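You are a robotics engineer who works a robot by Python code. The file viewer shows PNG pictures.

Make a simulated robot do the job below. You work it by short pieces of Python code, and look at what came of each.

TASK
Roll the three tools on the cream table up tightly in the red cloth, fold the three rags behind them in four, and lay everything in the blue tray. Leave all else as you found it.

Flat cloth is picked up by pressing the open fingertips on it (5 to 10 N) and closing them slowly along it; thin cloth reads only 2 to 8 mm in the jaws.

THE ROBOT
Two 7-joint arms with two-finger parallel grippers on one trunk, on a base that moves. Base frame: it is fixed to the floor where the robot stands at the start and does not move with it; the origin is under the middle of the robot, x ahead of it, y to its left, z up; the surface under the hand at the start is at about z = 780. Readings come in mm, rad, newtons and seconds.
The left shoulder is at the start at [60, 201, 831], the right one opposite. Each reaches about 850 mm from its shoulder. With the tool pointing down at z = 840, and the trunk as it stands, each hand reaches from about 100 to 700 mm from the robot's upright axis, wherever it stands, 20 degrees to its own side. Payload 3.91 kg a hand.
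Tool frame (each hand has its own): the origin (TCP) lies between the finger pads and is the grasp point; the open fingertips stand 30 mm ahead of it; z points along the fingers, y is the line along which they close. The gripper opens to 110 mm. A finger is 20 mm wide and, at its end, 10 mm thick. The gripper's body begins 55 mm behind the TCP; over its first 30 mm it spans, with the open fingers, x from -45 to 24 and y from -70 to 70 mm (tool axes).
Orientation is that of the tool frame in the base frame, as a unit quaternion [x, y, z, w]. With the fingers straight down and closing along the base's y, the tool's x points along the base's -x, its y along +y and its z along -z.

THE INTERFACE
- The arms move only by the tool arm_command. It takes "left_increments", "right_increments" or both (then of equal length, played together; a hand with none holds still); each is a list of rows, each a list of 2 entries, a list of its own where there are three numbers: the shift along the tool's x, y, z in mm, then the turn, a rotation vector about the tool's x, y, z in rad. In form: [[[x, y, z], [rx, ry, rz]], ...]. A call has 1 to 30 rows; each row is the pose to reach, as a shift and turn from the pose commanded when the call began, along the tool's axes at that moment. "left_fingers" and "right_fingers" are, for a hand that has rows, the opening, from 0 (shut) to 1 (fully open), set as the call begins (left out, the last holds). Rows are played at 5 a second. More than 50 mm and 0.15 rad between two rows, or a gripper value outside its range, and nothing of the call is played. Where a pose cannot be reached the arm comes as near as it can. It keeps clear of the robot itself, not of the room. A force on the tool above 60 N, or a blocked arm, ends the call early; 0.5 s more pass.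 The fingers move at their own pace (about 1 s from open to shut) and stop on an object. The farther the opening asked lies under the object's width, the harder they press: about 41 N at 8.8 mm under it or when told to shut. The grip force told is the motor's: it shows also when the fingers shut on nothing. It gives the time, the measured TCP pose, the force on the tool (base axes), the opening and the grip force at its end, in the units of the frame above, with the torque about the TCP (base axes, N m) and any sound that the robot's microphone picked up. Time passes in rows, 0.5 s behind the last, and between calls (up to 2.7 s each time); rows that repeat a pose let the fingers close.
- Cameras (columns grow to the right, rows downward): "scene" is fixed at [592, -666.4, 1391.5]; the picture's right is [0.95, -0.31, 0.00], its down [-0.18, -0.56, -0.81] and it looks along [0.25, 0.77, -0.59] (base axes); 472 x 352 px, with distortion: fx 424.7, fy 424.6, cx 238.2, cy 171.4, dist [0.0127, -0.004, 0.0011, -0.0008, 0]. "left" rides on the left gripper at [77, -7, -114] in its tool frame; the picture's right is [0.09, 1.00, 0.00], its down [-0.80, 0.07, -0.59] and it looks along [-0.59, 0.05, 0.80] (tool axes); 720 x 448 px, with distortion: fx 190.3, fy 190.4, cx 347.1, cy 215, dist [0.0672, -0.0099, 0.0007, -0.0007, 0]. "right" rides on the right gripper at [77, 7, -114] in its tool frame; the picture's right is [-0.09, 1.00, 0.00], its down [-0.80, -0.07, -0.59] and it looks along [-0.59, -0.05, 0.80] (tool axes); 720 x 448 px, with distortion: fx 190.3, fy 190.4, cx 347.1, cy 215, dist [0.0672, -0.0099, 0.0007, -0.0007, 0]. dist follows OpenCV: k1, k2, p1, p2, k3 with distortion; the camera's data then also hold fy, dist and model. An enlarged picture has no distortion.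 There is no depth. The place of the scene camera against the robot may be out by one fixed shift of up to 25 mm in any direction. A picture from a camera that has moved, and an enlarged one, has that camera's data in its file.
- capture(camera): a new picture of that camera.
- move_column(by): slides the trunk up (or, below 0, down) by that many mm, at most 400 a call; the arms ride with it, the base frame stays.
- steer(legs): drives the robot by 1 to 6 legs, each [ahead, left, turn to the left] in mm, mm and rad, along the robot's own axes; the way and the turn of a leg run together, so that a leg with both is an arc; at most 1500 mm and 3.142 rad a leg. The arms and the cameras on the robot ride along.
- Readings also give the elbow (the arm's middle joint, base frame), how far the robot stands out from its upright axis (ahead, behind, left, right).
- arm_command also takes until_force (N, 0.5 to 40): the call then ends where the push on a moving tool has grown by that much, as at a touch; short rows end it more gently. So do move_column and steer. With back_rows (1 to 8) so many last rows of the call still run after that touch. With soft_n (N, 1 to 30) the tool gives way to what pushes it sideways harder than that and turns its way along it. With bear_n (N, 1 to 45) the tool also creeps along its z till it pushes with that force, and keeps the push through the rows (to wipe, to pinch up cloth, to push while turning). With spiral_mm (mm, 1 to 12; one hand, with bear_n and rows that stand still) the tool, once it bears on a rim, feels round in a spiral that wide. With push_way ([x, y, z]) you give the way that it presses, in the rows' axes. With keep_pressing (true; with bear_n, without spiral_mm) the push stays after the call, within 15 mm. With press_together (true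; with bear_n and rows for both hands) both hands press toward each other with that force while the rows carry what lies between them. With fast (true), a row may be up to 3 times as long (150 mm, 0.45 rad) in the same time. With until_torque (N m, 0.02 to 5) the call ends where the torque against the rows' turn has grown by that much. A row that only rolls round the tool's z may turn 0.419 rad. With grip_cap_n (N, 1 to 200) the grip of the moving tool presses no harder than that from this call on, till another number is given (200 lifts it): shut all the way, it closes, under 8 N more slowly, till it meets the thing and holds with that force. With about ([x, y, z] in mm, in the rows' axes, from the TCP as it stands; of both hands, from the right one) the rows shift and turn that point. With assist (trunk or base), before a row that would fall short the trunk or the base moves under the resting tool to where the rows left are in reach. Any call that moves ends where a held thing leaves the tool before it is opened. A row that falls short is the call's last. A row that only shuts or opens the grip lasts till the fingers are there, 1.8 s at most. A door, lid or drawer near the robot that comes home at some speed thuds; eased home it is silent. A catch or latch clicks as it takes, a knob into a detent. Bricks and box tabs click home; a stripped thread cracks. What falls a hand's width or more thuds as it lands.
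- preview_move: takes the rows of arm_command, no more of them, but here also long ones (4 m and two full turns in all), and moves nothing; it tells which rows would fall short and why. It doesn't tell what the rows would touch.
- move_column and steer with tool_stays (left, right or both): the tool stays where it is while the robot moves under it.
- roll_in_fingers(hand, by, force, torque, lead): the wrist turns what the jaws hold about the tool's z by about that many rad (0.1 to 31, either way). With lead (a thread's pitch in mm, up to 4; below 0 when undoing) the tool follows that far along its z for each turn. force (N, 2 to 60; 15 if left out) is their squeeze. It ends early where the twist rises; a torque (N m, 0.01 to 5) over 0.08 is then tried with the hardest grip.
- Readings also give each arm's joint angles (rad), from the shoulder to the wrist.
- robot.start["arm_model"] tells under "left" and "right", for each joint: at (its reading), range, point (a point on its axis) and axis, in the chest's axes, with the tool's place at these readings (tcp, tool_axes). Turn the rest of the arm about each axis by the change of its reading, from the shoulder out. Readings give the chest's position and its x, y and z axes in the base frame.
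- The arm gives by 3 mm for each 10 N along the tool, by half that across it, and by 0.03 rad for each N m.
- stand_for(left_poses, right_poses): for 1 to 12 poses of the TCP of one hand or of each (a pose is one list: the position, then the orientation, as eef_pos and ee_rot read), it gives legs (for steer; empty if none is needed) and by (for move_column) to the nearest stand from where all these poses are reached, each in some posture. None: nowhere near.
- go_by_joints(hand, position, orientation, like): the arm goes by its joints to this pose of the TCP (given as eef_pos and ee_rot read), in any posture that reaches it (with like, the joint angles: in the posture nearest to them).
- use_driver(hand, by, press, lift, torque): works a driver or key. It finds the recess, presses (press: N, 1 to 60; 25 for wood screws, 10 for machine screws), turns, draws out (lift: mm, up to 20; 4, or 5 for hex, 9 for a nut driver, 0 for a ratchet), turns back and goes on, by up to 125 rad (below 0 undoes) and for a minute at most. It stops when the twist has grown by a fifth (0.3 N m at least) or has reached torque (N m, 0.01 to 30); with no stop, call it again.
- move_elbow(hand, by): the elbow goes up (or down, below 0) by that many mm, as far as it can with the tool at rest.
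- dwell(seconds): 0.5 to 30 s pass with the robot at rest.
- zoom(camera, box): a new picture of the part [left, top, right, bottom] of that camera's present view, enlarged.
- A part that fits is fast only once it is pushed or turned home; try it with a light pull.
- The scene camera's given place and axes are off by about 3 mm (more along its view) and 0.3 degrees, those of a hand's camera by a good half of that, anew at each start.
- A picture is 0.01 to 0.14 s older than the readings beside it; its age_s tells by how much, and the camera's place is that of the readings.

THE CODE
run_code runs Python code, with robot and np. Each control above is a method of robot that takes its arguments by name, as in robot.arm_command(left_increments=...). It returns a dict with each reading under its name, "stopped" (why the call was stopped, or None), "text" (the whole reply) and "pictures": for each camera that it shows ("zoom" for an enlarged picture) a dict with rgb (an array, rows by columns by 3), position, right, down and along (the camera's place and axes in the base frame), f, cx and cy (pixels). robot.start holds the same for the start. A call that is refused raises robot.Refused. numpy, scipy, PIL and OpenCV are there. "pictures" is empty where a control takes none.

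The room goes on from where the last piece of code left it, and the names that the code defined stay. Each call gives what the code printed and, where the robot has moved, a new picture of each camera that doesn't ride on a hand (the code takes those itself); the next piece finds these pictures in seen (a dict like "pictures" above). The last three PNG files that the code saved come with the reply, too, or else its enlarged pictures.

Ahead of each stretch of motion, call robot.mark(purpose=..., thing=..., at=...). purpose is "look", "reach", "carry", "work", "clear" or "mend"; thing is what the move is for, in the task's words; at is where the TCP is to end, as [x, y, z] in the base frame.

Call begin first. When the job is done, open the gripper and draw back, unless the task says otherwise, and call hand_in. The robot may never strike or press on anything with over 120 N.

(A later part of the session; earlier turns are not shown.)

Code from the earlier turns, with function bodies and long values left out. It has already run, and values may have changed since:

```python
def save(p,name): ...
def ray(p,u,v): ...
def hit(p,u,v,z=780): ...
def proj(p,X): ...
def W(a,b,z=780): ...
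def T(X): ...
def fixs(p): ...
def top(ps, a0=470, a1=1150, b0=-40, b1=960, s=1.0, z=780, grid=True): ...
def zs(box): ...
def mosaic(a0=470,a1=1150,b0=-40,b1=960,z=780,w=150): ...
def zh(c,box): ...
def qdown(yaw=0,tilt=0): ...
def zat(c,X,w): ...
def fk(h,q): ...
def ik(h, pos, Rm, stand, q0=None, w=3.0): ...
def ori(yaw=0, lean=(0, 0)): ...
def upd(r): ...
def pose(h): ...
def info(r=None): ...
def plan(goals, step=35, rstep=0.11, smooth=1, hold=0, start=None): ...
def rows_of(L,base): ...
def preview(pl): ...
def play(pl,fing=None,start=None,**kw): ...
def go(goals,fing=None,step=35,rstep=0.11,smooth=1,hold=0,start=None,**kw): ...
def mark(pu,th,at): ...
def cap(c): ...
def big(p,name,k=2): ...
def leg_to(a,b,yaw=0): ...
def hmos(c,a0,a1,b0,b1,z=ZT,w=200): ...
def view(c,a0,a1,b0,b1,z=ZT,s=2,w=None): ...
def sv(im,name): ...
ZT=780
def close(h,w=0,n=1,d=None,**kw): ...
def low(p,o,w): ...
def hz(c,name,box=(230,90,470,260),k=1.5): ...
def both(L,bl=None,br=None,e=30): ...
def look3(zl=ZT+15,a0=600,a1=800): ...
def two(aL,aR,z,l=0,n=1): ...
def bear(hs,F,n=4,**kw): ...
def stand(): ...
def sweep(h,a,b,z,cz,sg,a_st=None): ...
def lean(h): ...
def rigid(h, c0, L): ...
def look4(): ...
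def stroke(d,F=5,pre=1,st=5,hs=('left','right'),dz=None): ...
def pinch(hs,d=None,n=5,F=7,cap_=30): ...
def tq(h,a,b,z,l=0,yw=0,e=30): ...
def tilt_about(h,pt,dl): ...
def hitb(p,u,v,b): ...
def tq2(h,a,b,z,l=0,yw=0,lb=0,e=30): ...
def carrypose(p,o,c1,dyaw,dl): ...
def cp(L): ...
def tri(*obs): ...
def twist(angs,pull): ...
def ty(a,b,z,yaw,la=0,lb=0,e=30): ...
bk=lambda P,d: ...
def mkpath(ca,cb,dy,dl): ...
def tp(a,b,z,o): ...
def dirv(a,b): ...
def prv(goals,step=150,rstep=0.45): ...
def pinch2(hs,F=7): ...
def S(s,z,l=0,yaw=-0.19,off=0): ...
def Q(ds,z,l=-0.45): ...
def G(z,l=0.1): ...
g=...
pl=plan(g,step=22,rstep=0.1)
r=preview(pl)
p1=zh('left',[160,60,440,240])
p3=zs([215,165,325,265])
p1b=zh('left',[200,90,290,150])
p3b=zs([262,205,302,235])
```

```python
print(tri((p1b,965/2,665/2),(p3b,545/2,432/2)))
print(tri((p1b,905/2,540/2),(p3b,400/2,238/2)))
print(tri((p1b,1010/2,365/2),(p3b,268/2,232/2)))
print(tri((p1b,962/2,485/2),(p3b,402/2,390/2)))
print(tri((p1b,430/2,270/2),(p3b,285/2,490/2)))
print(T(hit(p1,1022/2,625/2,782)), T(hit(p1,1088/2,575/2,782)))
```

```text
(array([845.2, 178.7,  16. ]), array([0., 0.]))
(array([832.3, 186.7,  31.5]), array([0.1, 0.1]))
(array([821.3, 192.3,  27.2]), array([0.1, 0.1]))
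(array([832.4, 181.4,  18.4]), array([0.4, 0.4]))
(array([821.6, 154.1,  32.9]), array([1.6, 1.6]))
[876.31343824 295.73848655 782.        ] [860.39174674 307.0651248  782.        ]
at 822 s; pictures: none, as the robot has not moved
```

```python
mark('reach','green rag',W(826,178,ZT+70))
g={'left':[ty(858,292,45,0.08,0,-0.3),ty(862,291,30,0.08,0,-0.35),ty(862,290,16,0.08,0,-0.35)],
   'right':[ty(760,100,105,2.0,0,0.25),ty(818,160,75,1.6,0,0.3),ty(826,173,45,1.57,0,0.3)]}
pl=plan(g,step=25,rstep=0.11); r=preview(pl); print(r['text'][:400])
if 'every row' in r['text']: play(pl,fing={'left':8,'right':32})
info()
p2=zh('right',[290,130,410,210]); big(p2,'r.png',2)
p1=zh('left',[160,60,440,240]); big(p1,'l.png',2)
```

```text
preview: every row is in reach
every row is in reach
["left joints allow a turn about the tool's z of: [3.665, -3.316]", "right joints allow a turn about the tool's z of: [5.061, -2.269]", 'stops so far: 1']
t=826.3 stop=None
 left: [862.4 299.7 824.1] z[-0.   -0.35 -0.94] x[-1.   -0.07  0.03] F[ 0.2 -0.   0.4] w=7.1 g=0.0 q=[ 0.03  1.18  0.39  1.11 -0.43  0.97  0.36]
 right: [825.8 164.9 853.3] z[-0.    0.29 -0.96] x[ 0.01 -0.96 -0.29] F[0.2 0.1 0.9] w=31.9 g=0.0 q=[ 0.12  0.89  0.32  1.5  -0.44  0.8  -1.08]
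at 826 s; pictures: scene, r.png, l.png
```

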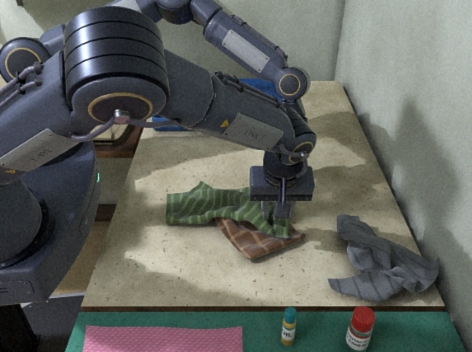

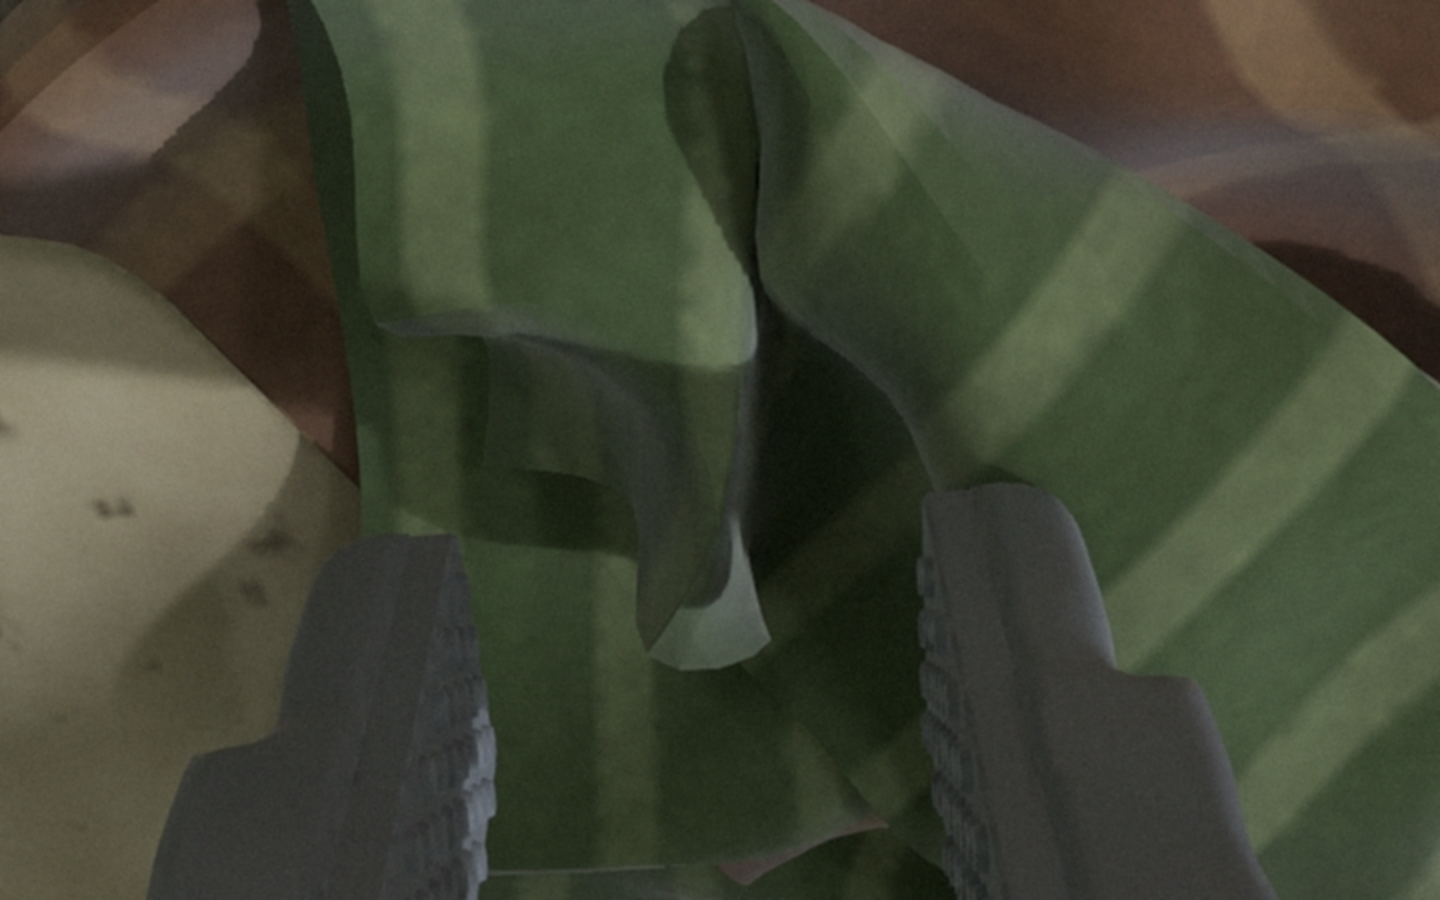

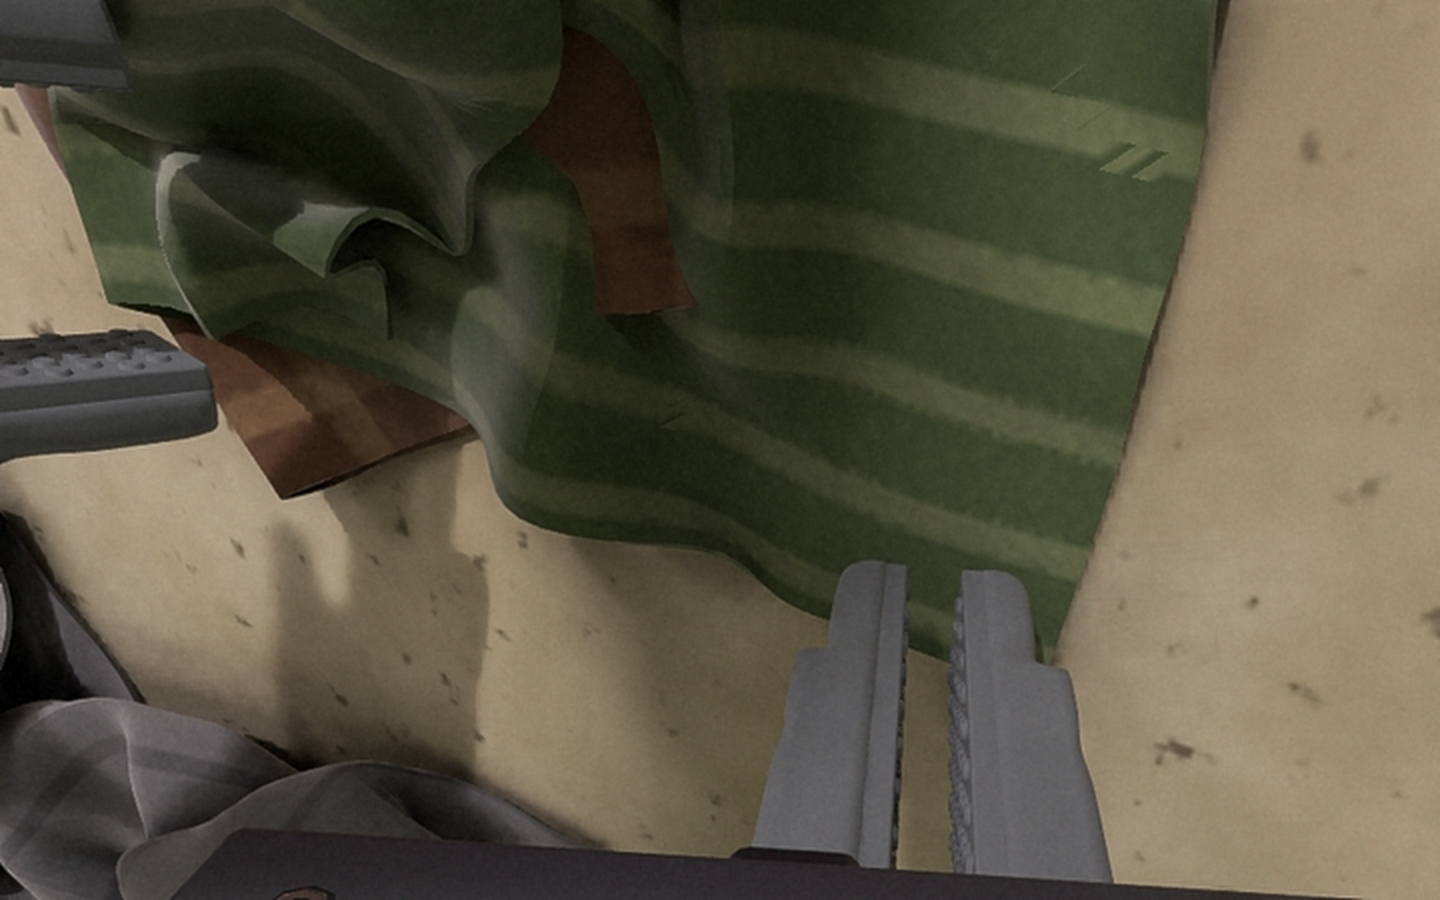

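```python
print(tri((p1,330/2,275/2),(p2,650/2,652/2)), tri((p1,368/2,210/2),(p2,768/2,640/2)), tri((p1,390/2,338/2),(p2,485/2,465/2)), tri((p1,212/2,337/2),(p2,378/2,325/2)))
print(tri((p1,608/2,315/2),(p2,745/2,884/2)),tri((p1,695/2,305/2),(p2,745/2,884/2)))
```

```text
(array([829.9, 187.7,  31.9]), array([0.4, 0.4])) (array([820.3, 192.1,  27.2]), array([0.1, 0.1])) (array([843.3, 180.4,  15.4]), array([0.3, 0.3])) (array([847. , 155.3,  28.8]), array([0.3, 0.3]))
(array([825.3, 230.9,  23.4]), array([1.1, 1.1])) (array([824.1, 240.6,  15.3]), array([0.3, 0.3]))
at 826 s; pictures: none, as the robot has not moved
```

```python
g={'left':[ty(860,283,6,0.08,0,-0.2)],'right':[ty(825,180,18,1.57,0,0.2)]}
pl=plan(g,step=10,rstep=0.11); r=preview(pl)
if 'every row' in r['text']:
    play(pl,fing={'left':0,'right':28})
    close('right',0,n=3,grip_cap_n=30)
    bear(['left'],7,n=5,keep_pressing=True)
info()
p2=zh('right',[270,110,430,220]); big(p2,'r.png',2)
p1=zh('left',[160,60,440,240]); big(p1,'l.png',2)
```

```text
preview: every row is in reach
["left joints allow a turn about the tool's z of: [3.665, -3.142]", "right joints allow a turn about the tool's z of: [4.887, -2.269]", 'stops so far: 1']
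t=831.3 stop=None
 left: [860.4 287.1 812.8] z[ 0.   -0.19 -0.98] x[-1.   -0.08  0.01] F[-0.7  1.3  8.1] w=0.0 g=0.1 q=[-0.1   1.2   0.28  1.09 -0.5   0.98  0.48]
 right: [824.7 174.  827.9] z[-0.    0.2  -0.98] x[-0.01 -0.98 -0.2 ] F[ 0.1 -0.3  0.6] w=2.7 g=25.6 q=[ 0.03  0.96  0.24  1.47 -0.5   0.79 -0.97]
at 831 s; pictures: scene, r.png, l.png
```

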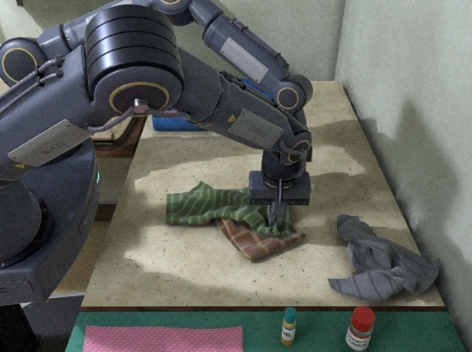

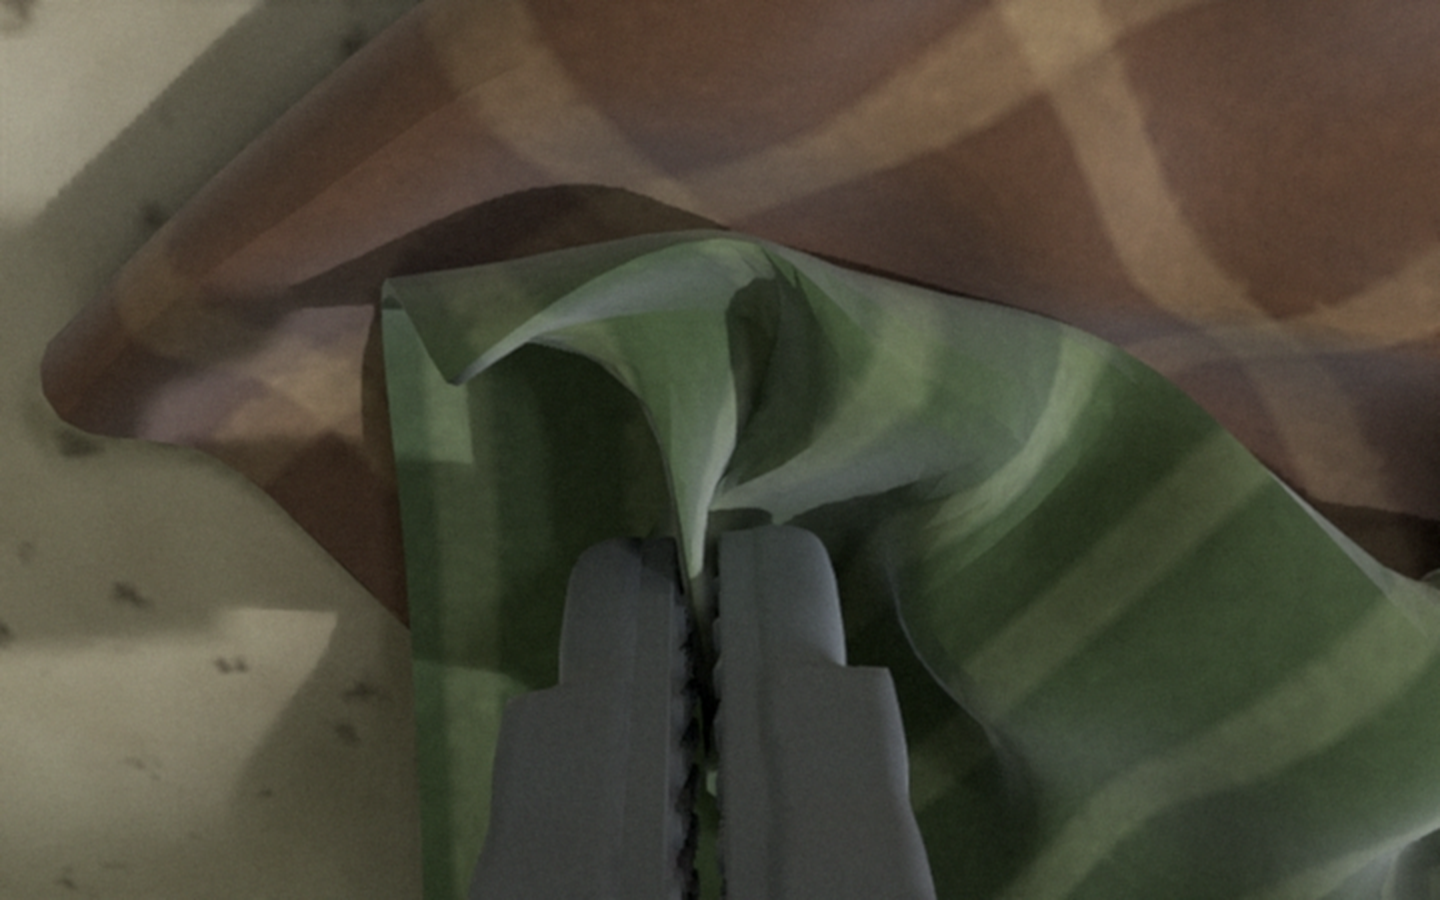

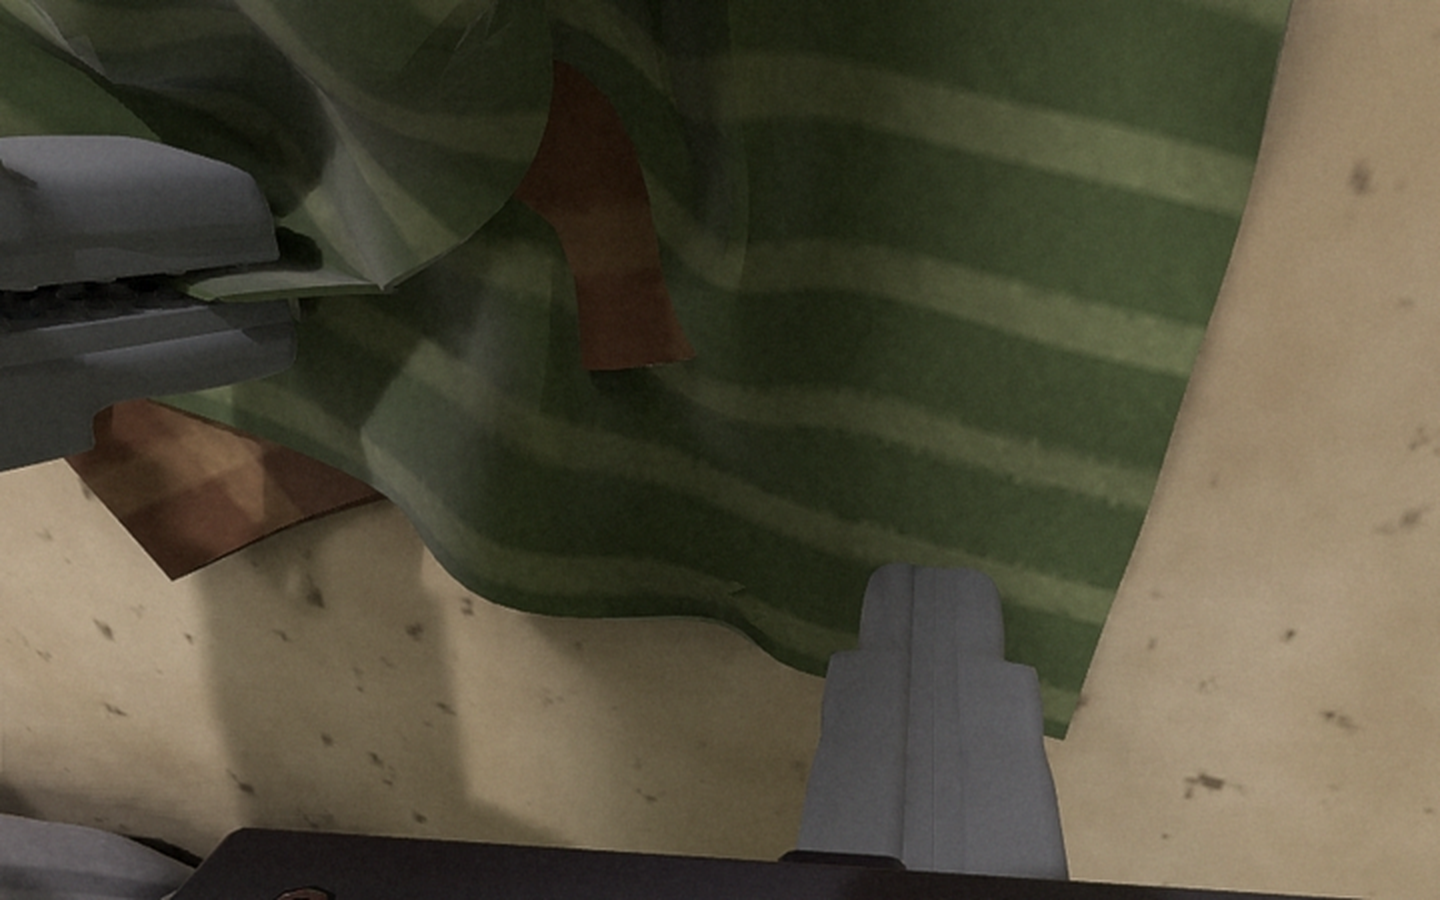

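```python
mark('work','green rag',W(842,50,ZT+75))
P0=pose('left')
go({'left':[(P0[0]+W(0,26,0)-W(0,0,0),P0[1])]},step=7,bear_n=7,keep_pressing=True)
g={'right':[ty(828,172,60,1.57,0,0.35),ty(836,130,72,1.57,0,0.65),ty(842,105,62,1.57,0,0.85)]}
pl=plan(g,step=16,rstep=0.1); r=preview(pl)
if 'every row' in r['text']: play(pl)
info()
p2=zh('right',[230,110,470,240]); big(p2,'r.png',1)
p1=zh('left',[130,30,440,240]); big(p1,'l.png',2)
p3=zs([150,150,325,280]); big(p3,'s.png',2)
```

```text
["left joints allow a turn about the tool's z of: [3.665, -3.142]", 'stops so far: 1']
preview: every row is in reach
["right joints allow a turn about the tool's z of: [5.411, -1.92]", 'stops so far: 1']
t=835.8 stop=None
 left: [861.5 312.5 812.9] z[ 0.   -0.2  -0.98] x[-1.   -0.08  0.01] F[-0.3 -1.6  7.1] w=0.0 g=0.1 q=[-0.05  1.18  0.28  1.11 -0.5   0.98  0.43]
 right: [841.3  82.9 861.1] z[ 0.    0.75 -0.66] x[-0.   -0.66 -0.75] F[0.  3.2 1.3] w=2.7 g=24.9 q=[ 0.73  1.01  0.72  1.44 -0.11  0.88 -1.67]
at 836 s; pictures: scene, r.png, l.png, s.png
```

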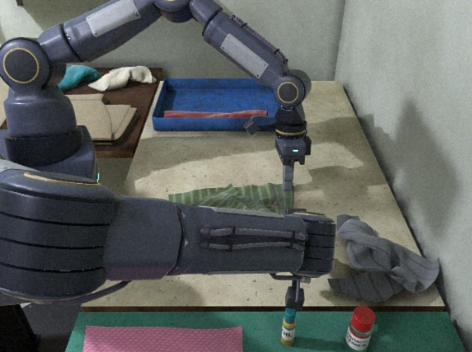

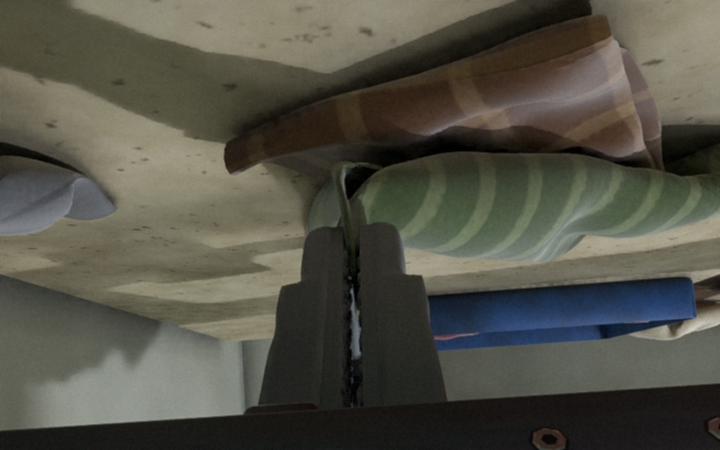

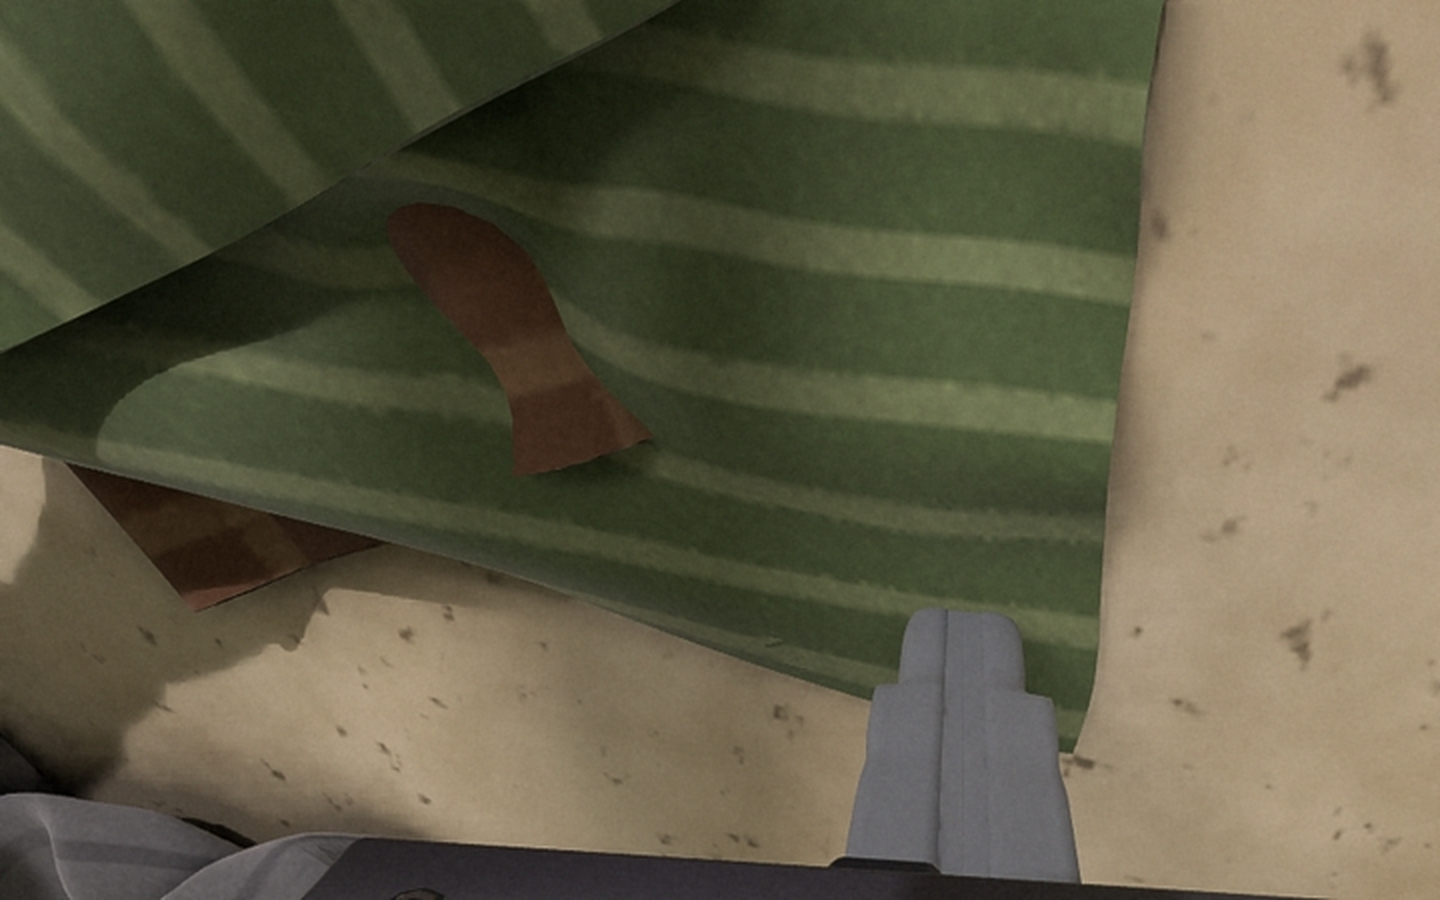

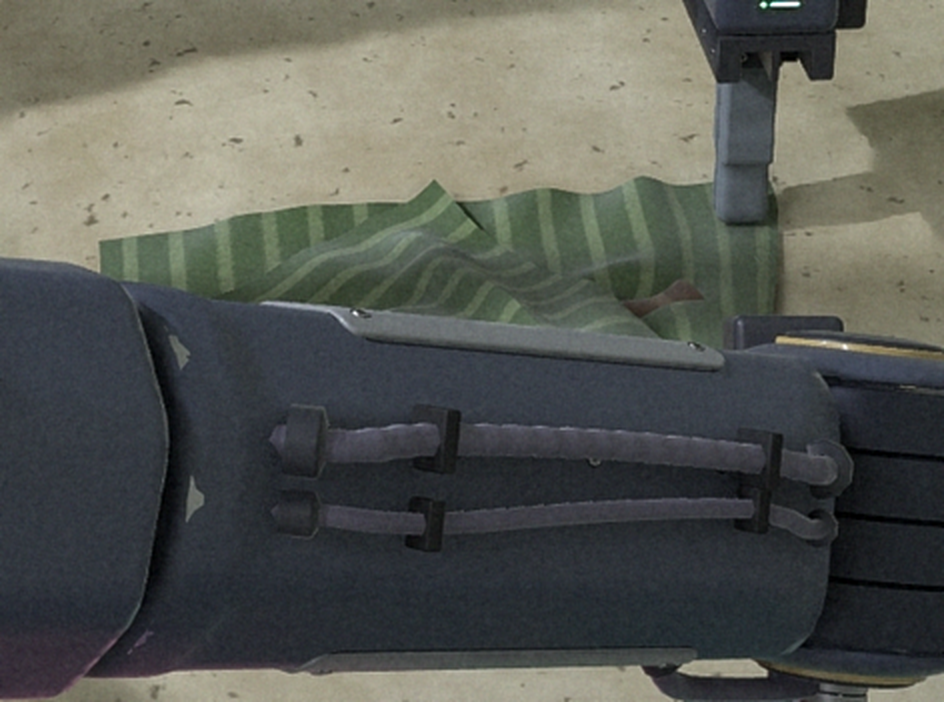

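```python
print(T(hit(p3,437/2,180/2,800)),T(hit(p3,100/2,240/2,782)))
mark('reach','green rag',W(690,335,ZT+110))
g={'left':[ty(858,312,45,0.08,0,-0.25),ty(780,330,80,0.08,0,-0.3),ty(705,335,80,0.08,0,-0.3)],
   'right':[ty(842,112,72,1.57,0,0.65),ty(842,120,78,1.57,0,0.4),ty(842,124,80,1.57,0,0.15)]}
pl=plan(g,step=25,rstep=0.1); r=preview(pl)
if 'every row' in r['text']: play(pl,fing={'left':34})
info()
p1=zh('left',[160,30,470,240]); big(p1,'l.png',2)
p3=zs([150,150,325,280]); big(p3,'s.png',2)
p2=zh('right',[230,110,520,250]); big(p2,'r.png',1)
```

```text
[733.50646108 307.428752   800.        ] [592.07085377 289.53073653 782.        ]
preview: every row is in reach
["left joints allow a turn about the tool's z of: [4.014, -3.665]", "right joints allow a turn about the tool's z of: [5.061, -2.269]", 'stops so far: 1']
t=838.7 stop=None
 left: [703.7 344.9 885. ] z[ 0.   -0.29 -0.96] x[-1.   -0.08  0.02] F[0.3 0.3 0.1] w=34.0 g=0.0 q=[ 0.13  0.68  0.38  1.84 -0.42  0.74  0.47]
 right: [842.4 119.4 890. ] z[ 0.    0.15 -0.99] x[-0.   -0.99 -0.15] F[-0.  -0.2  0.4] w=2.7 g=25.2 q=[ 0.1   0.83  0.29  1.42 -0.51  0.98 -1.05]
at 839 s; pictures: scene, l.png, s.png, r.png
```

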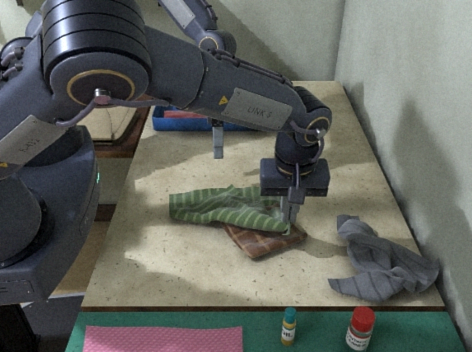

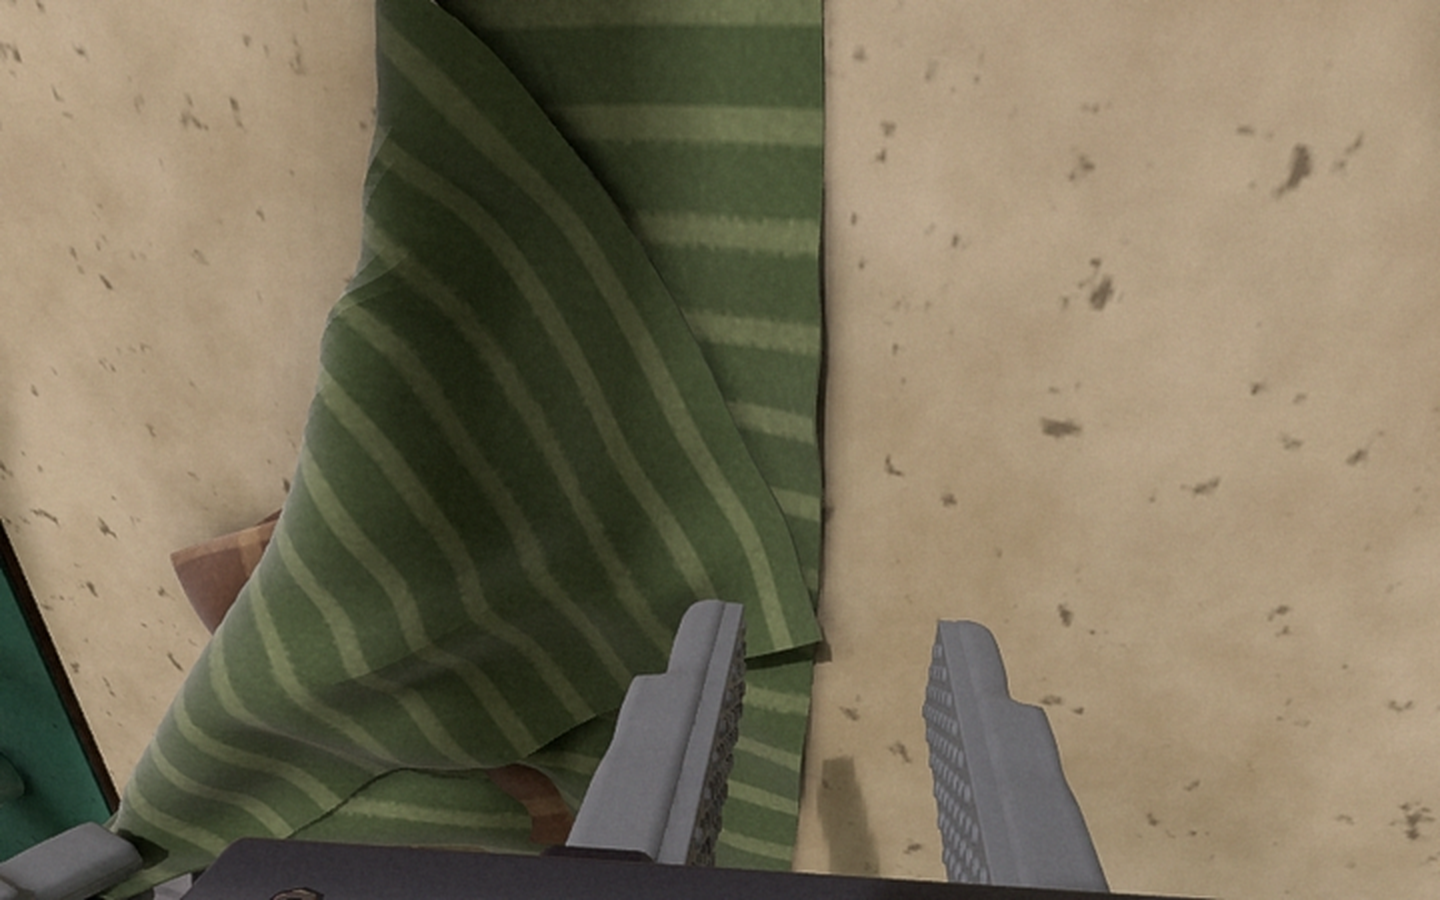

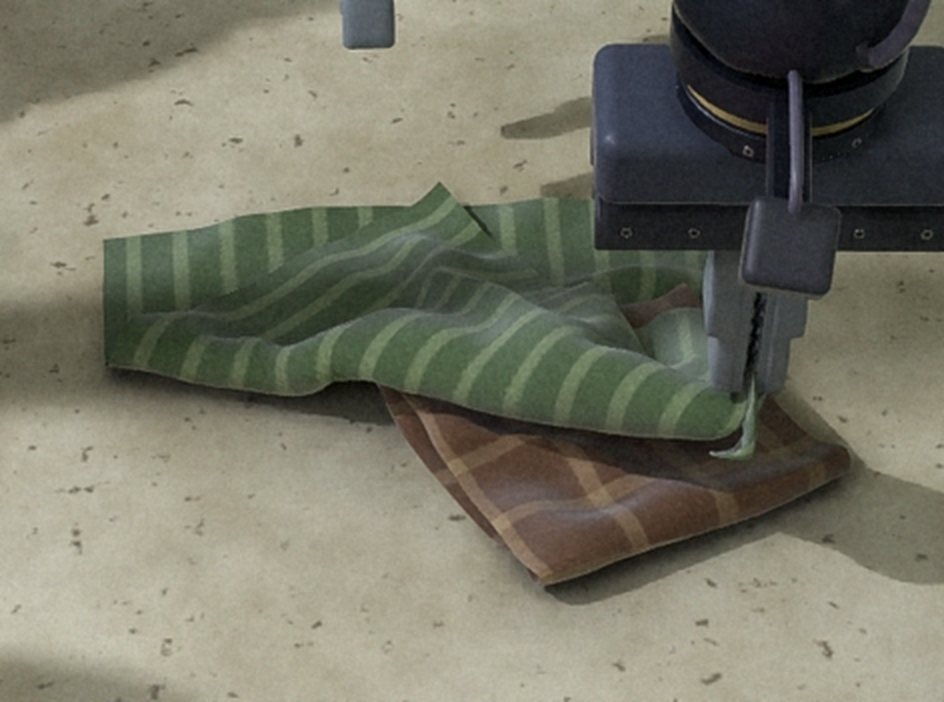

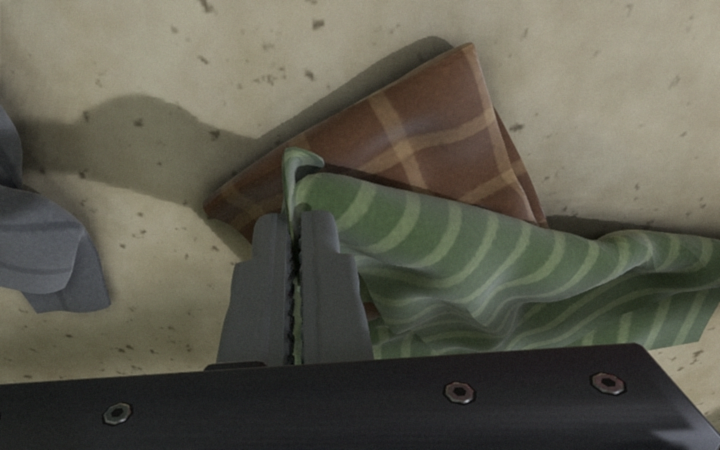

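```python
p1b=zh('left',[295,130,365,195]); big(p1b,'l.png',2)
p3b=zs([212,176,252,206]); big(p3b,'s.png',2)
print(tri((p1,820/2,641/2),(p3,440/2,182/2)))
print(T(hit(p1,825/2,100/2,782)),T(hit(p1,825/2,450/2,782)),T(hit(p1,800/2,800/2,782)),T(hit(p3,104/2,240/2,782)))
```

```text
(array([734.1, 313.4,  13.9]), array([0.6, 0.6]))
[618.83551073 291.73126243 782.        ] [687.50217591 303.14404584 782.        ] [797.68871584 312.6779637  782.        ] [593.75039307 289.53073653 782.        ]
at 839 s; pictures: l.png, s.png
```

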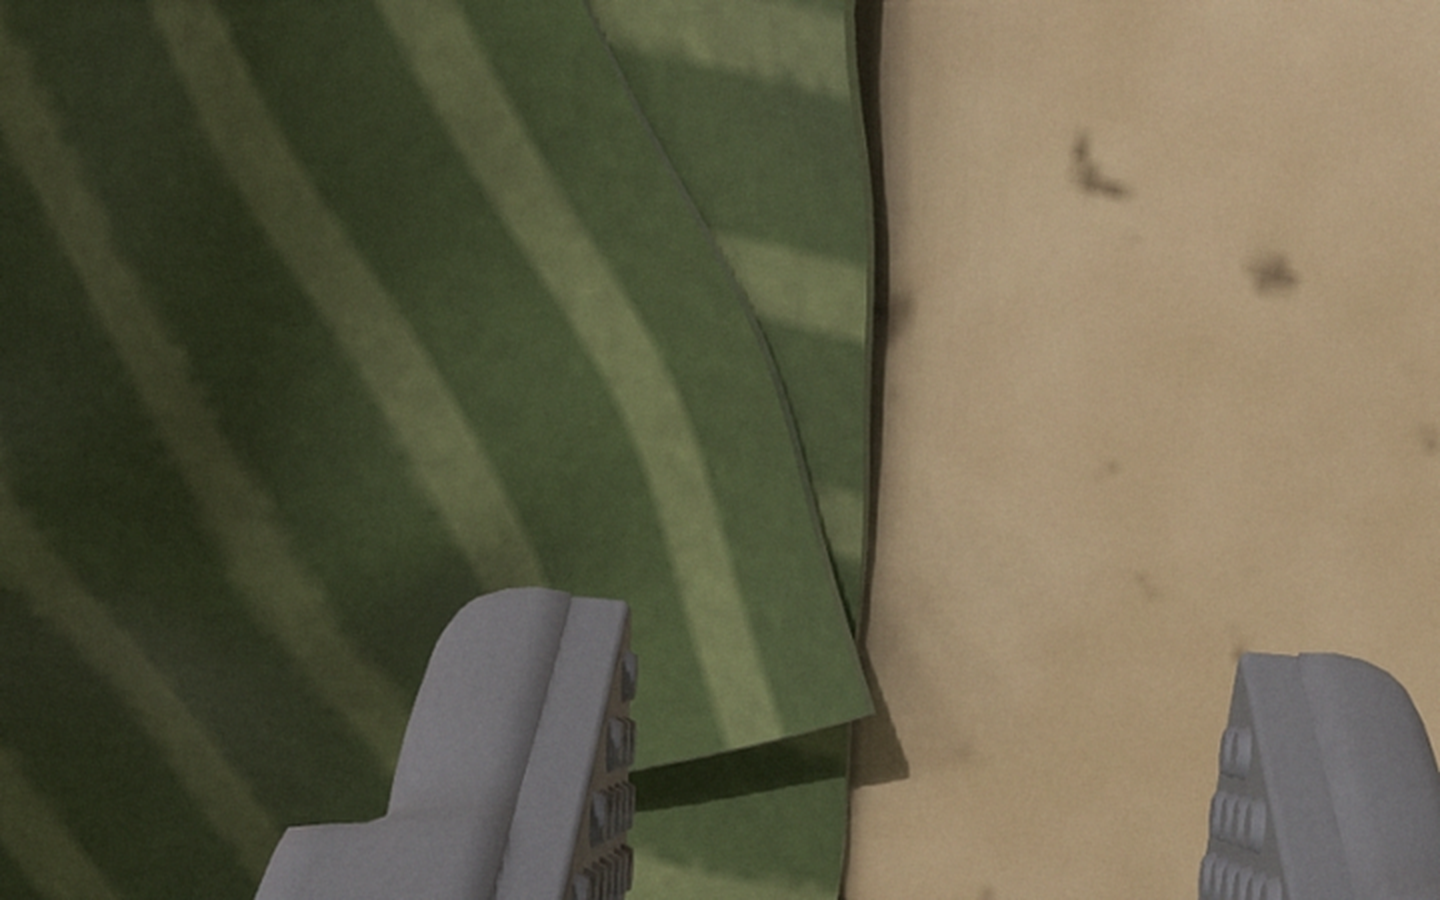

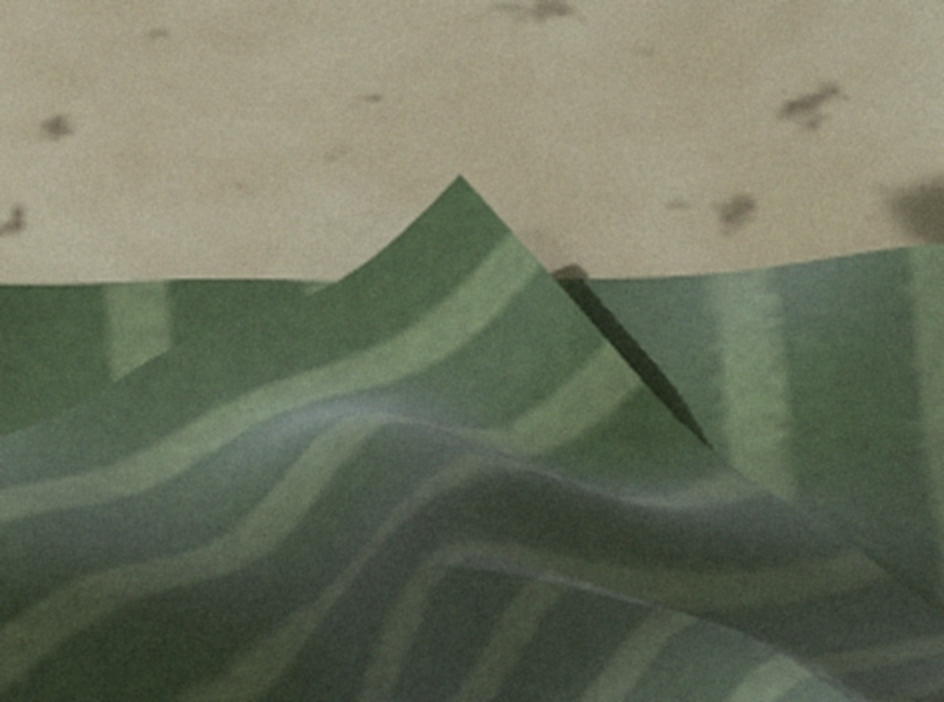

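```python
g={'left':[ty(728,315,40,-0.2,0.01,-0.05),ty(732,307,9,-0.28,0.02,0.07)]}
pl=plan(g,step=20,rstep=0.1); r=preview(pl)
if 'every row' in r['text']:
    play(pl,fing={'left':36})
    bear(['left'],4,n=4)
info()
p1=zh('left',[290,130,410,210]); big(p1,'l.png',2)
```

```text
preview: every row is in reach
["left joints allow a turn about the tool's z of: [3.84, -3.84]", 'stops so far: 1']
t=841.9 stop=None
 left: [730.6 304.3 814.3] z[ 0.02  0.07 -1.  ] x[-0.96  0.28  0.  ] F[ 0.1 -0.4  2.9] w=36.1 g=0.1 q=[-0.24  0.96  0.16  1.69 -0.79  0.79  0.58]
 right: [842.2 119.2 890. ] z[-0.    0.15 -0.99] x[-0.   -0.99 -0.15] F[-0.1 -0.   0.5] w=2.7 g=25.2 q=[ 0.1   0.83  0.29  1.42 -0.51  0.98 -1.05]
at 842 s; pictures: scene, l.png
```

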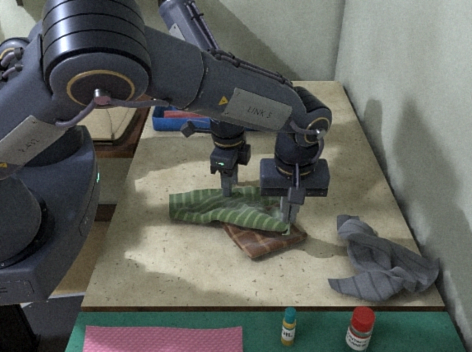

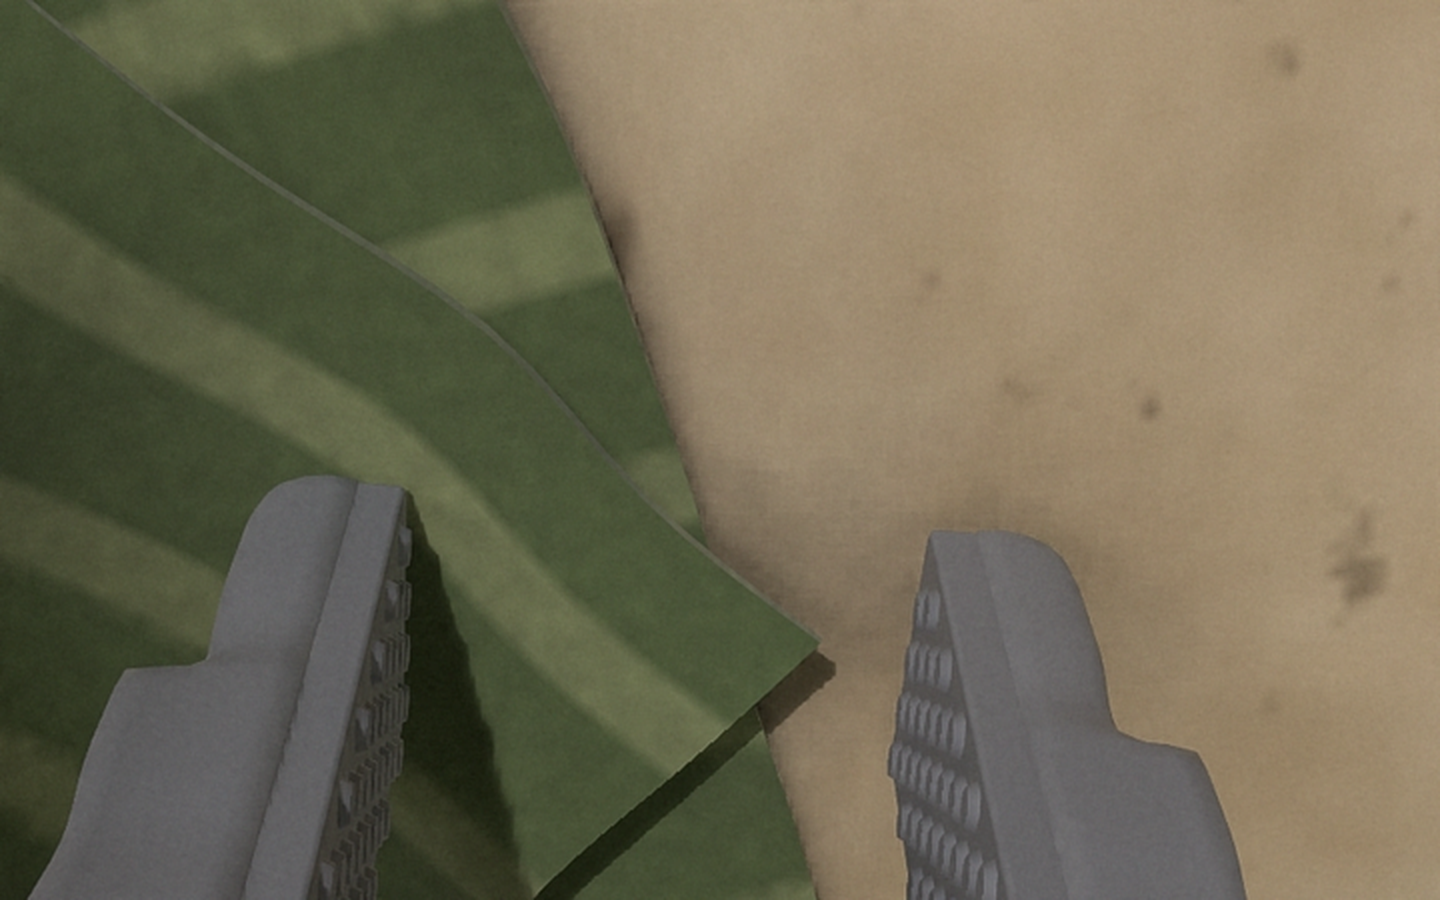

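```python
Pn=ty(731.5,306.5,3.8,-0.28,0.005,0.02)
play(plan({'left':[Pn+(2,)]},smooth=0),fing={'left':24},bear_n=4,grip_cap_n=30)
pinch(['left'],n=4,F=4,cap_=30)
info()
p1=zh('left',[290,130,410,210]); big(p1,'l.png',2)
```

```text
["left joints allow a turn about the tool's z of: [3.84, -3.84]", 'stops so far: 1']
t=845.0 stop=None
 left: [731.9 306.  812.6] z[-0.    0.02 -1.  ] x[-0.96  0.28  0.01] F[ 0.2 -0.   4.6] w=1.9 g=25.5 q=[-0.2   0.96  0.19  1.68 -0.75  0.78  0.53]
 right: [842.1 119.4 889.9] z[-0.    0.15 -0.99] x[-0.   -0.99 -0.15] F[-0.1  0.4  0.2] w=2.7 g=25.0 q=[ 0.1   0.83  0.29  1.42 -0.51  0.98 -1.05]
at 845 s; pictures: scene, l.png
```

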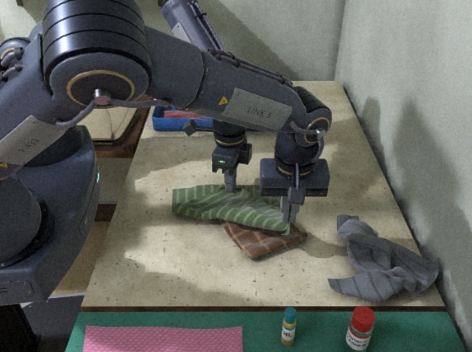

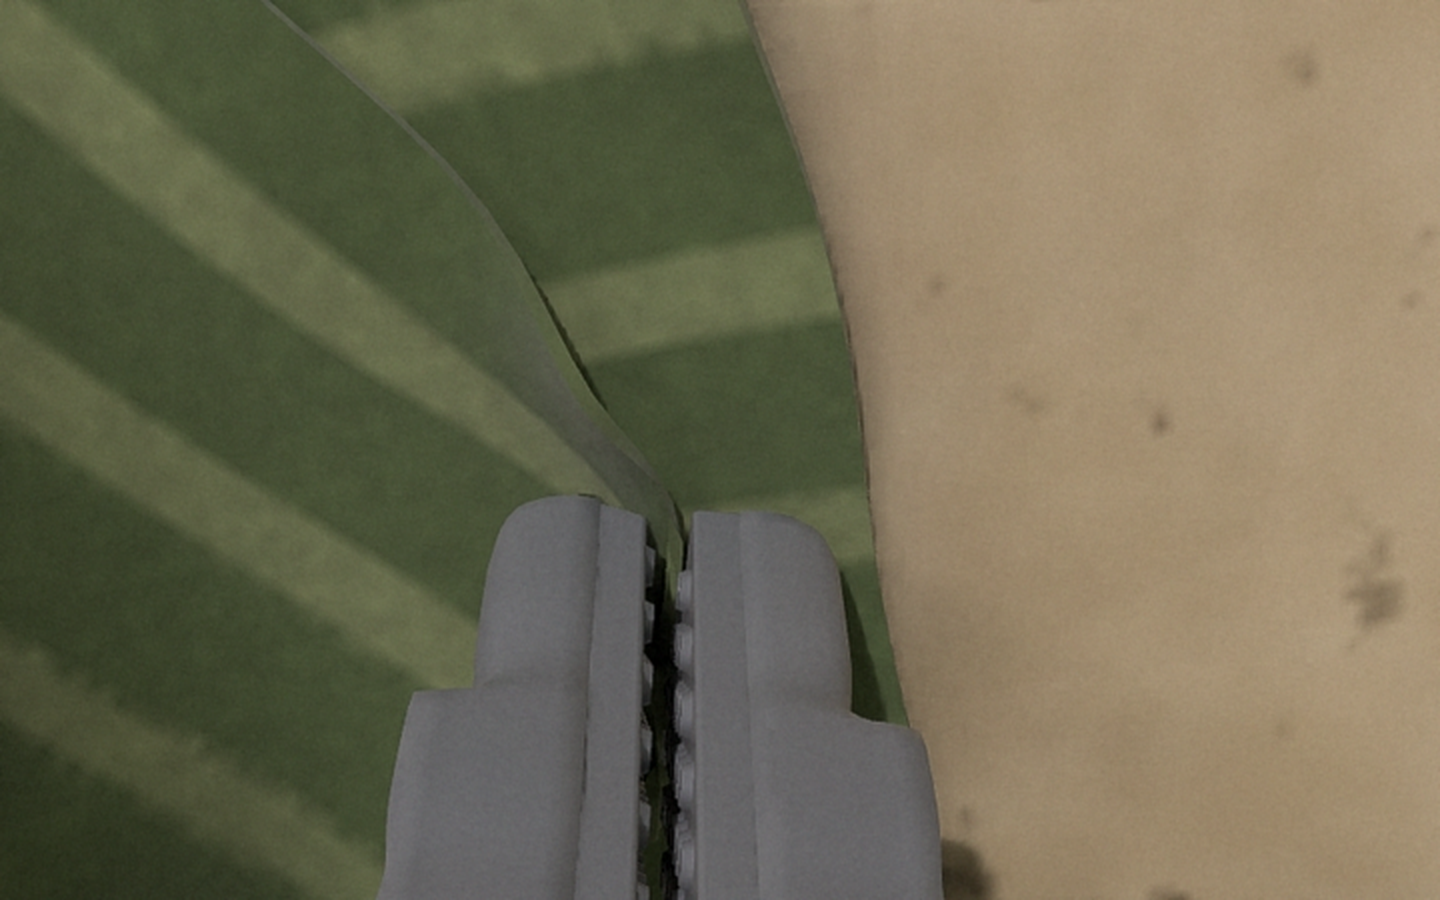

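```python
mark('work','green rag',W(615,140,ZT+125))
g={'left':[ty(722,292,45,-0.2,0,0.0),ty(675,225,100,0.1,0,0.0),ty(632,165,108,0.35,0,0.05),ty(615,135,92,0.45,0,0.05)],
   'right':[ty(844,126,82,1.57,0,0.15),ty(850,134,88,1.6,0,0.12),ty(856,140,92,1.65,0,0.08),ty(860,140,88,1.68,0,0.05)]}
pl=plan(g,step=20,rstep=0.1); r=preview(pl)
if 'every row' in r['text']: play(pl)
info()
p1=zh('left',[260,80,520,250]); big(p1,'l.png',1)
p3=zs([140,150,325,280]); big(p3,'s.png',2)
p2=zh('right',[230,110,520,250]); big(p2,'r.png',1)
```

```text
preview: every row is in reach
["left joints allow a turn about the tool's z of: [5.061, -2.443]", "right joints allow a turn about the tool's z of: [4.712, -2.094]", 'stops so far: 1']
t=848.9 stop=None
 left: [616.5 132.8 900.2] z[ 0.01  0.05 -1.  ] x[-0.9  -0.43 -0.03] F[ 5.9  0.1 -0.1] w=1.9 g=25.2 q=[-0.77  0.87  0.15  1.73 -0.48  0.92  1.58]
 right: [857.9 138.2 897.4] z[-0.    0.05 -1.  ] x[ 0.11 -0.99 -0.05] F[-5.9 -0.   0.6] w=3.6 g=25.4 q=[ 0.    0.89  0.27  1.3  -0.57  1.1  -1.09]
at 849 s; pictures: scene, l.png, s.png, r.png
```

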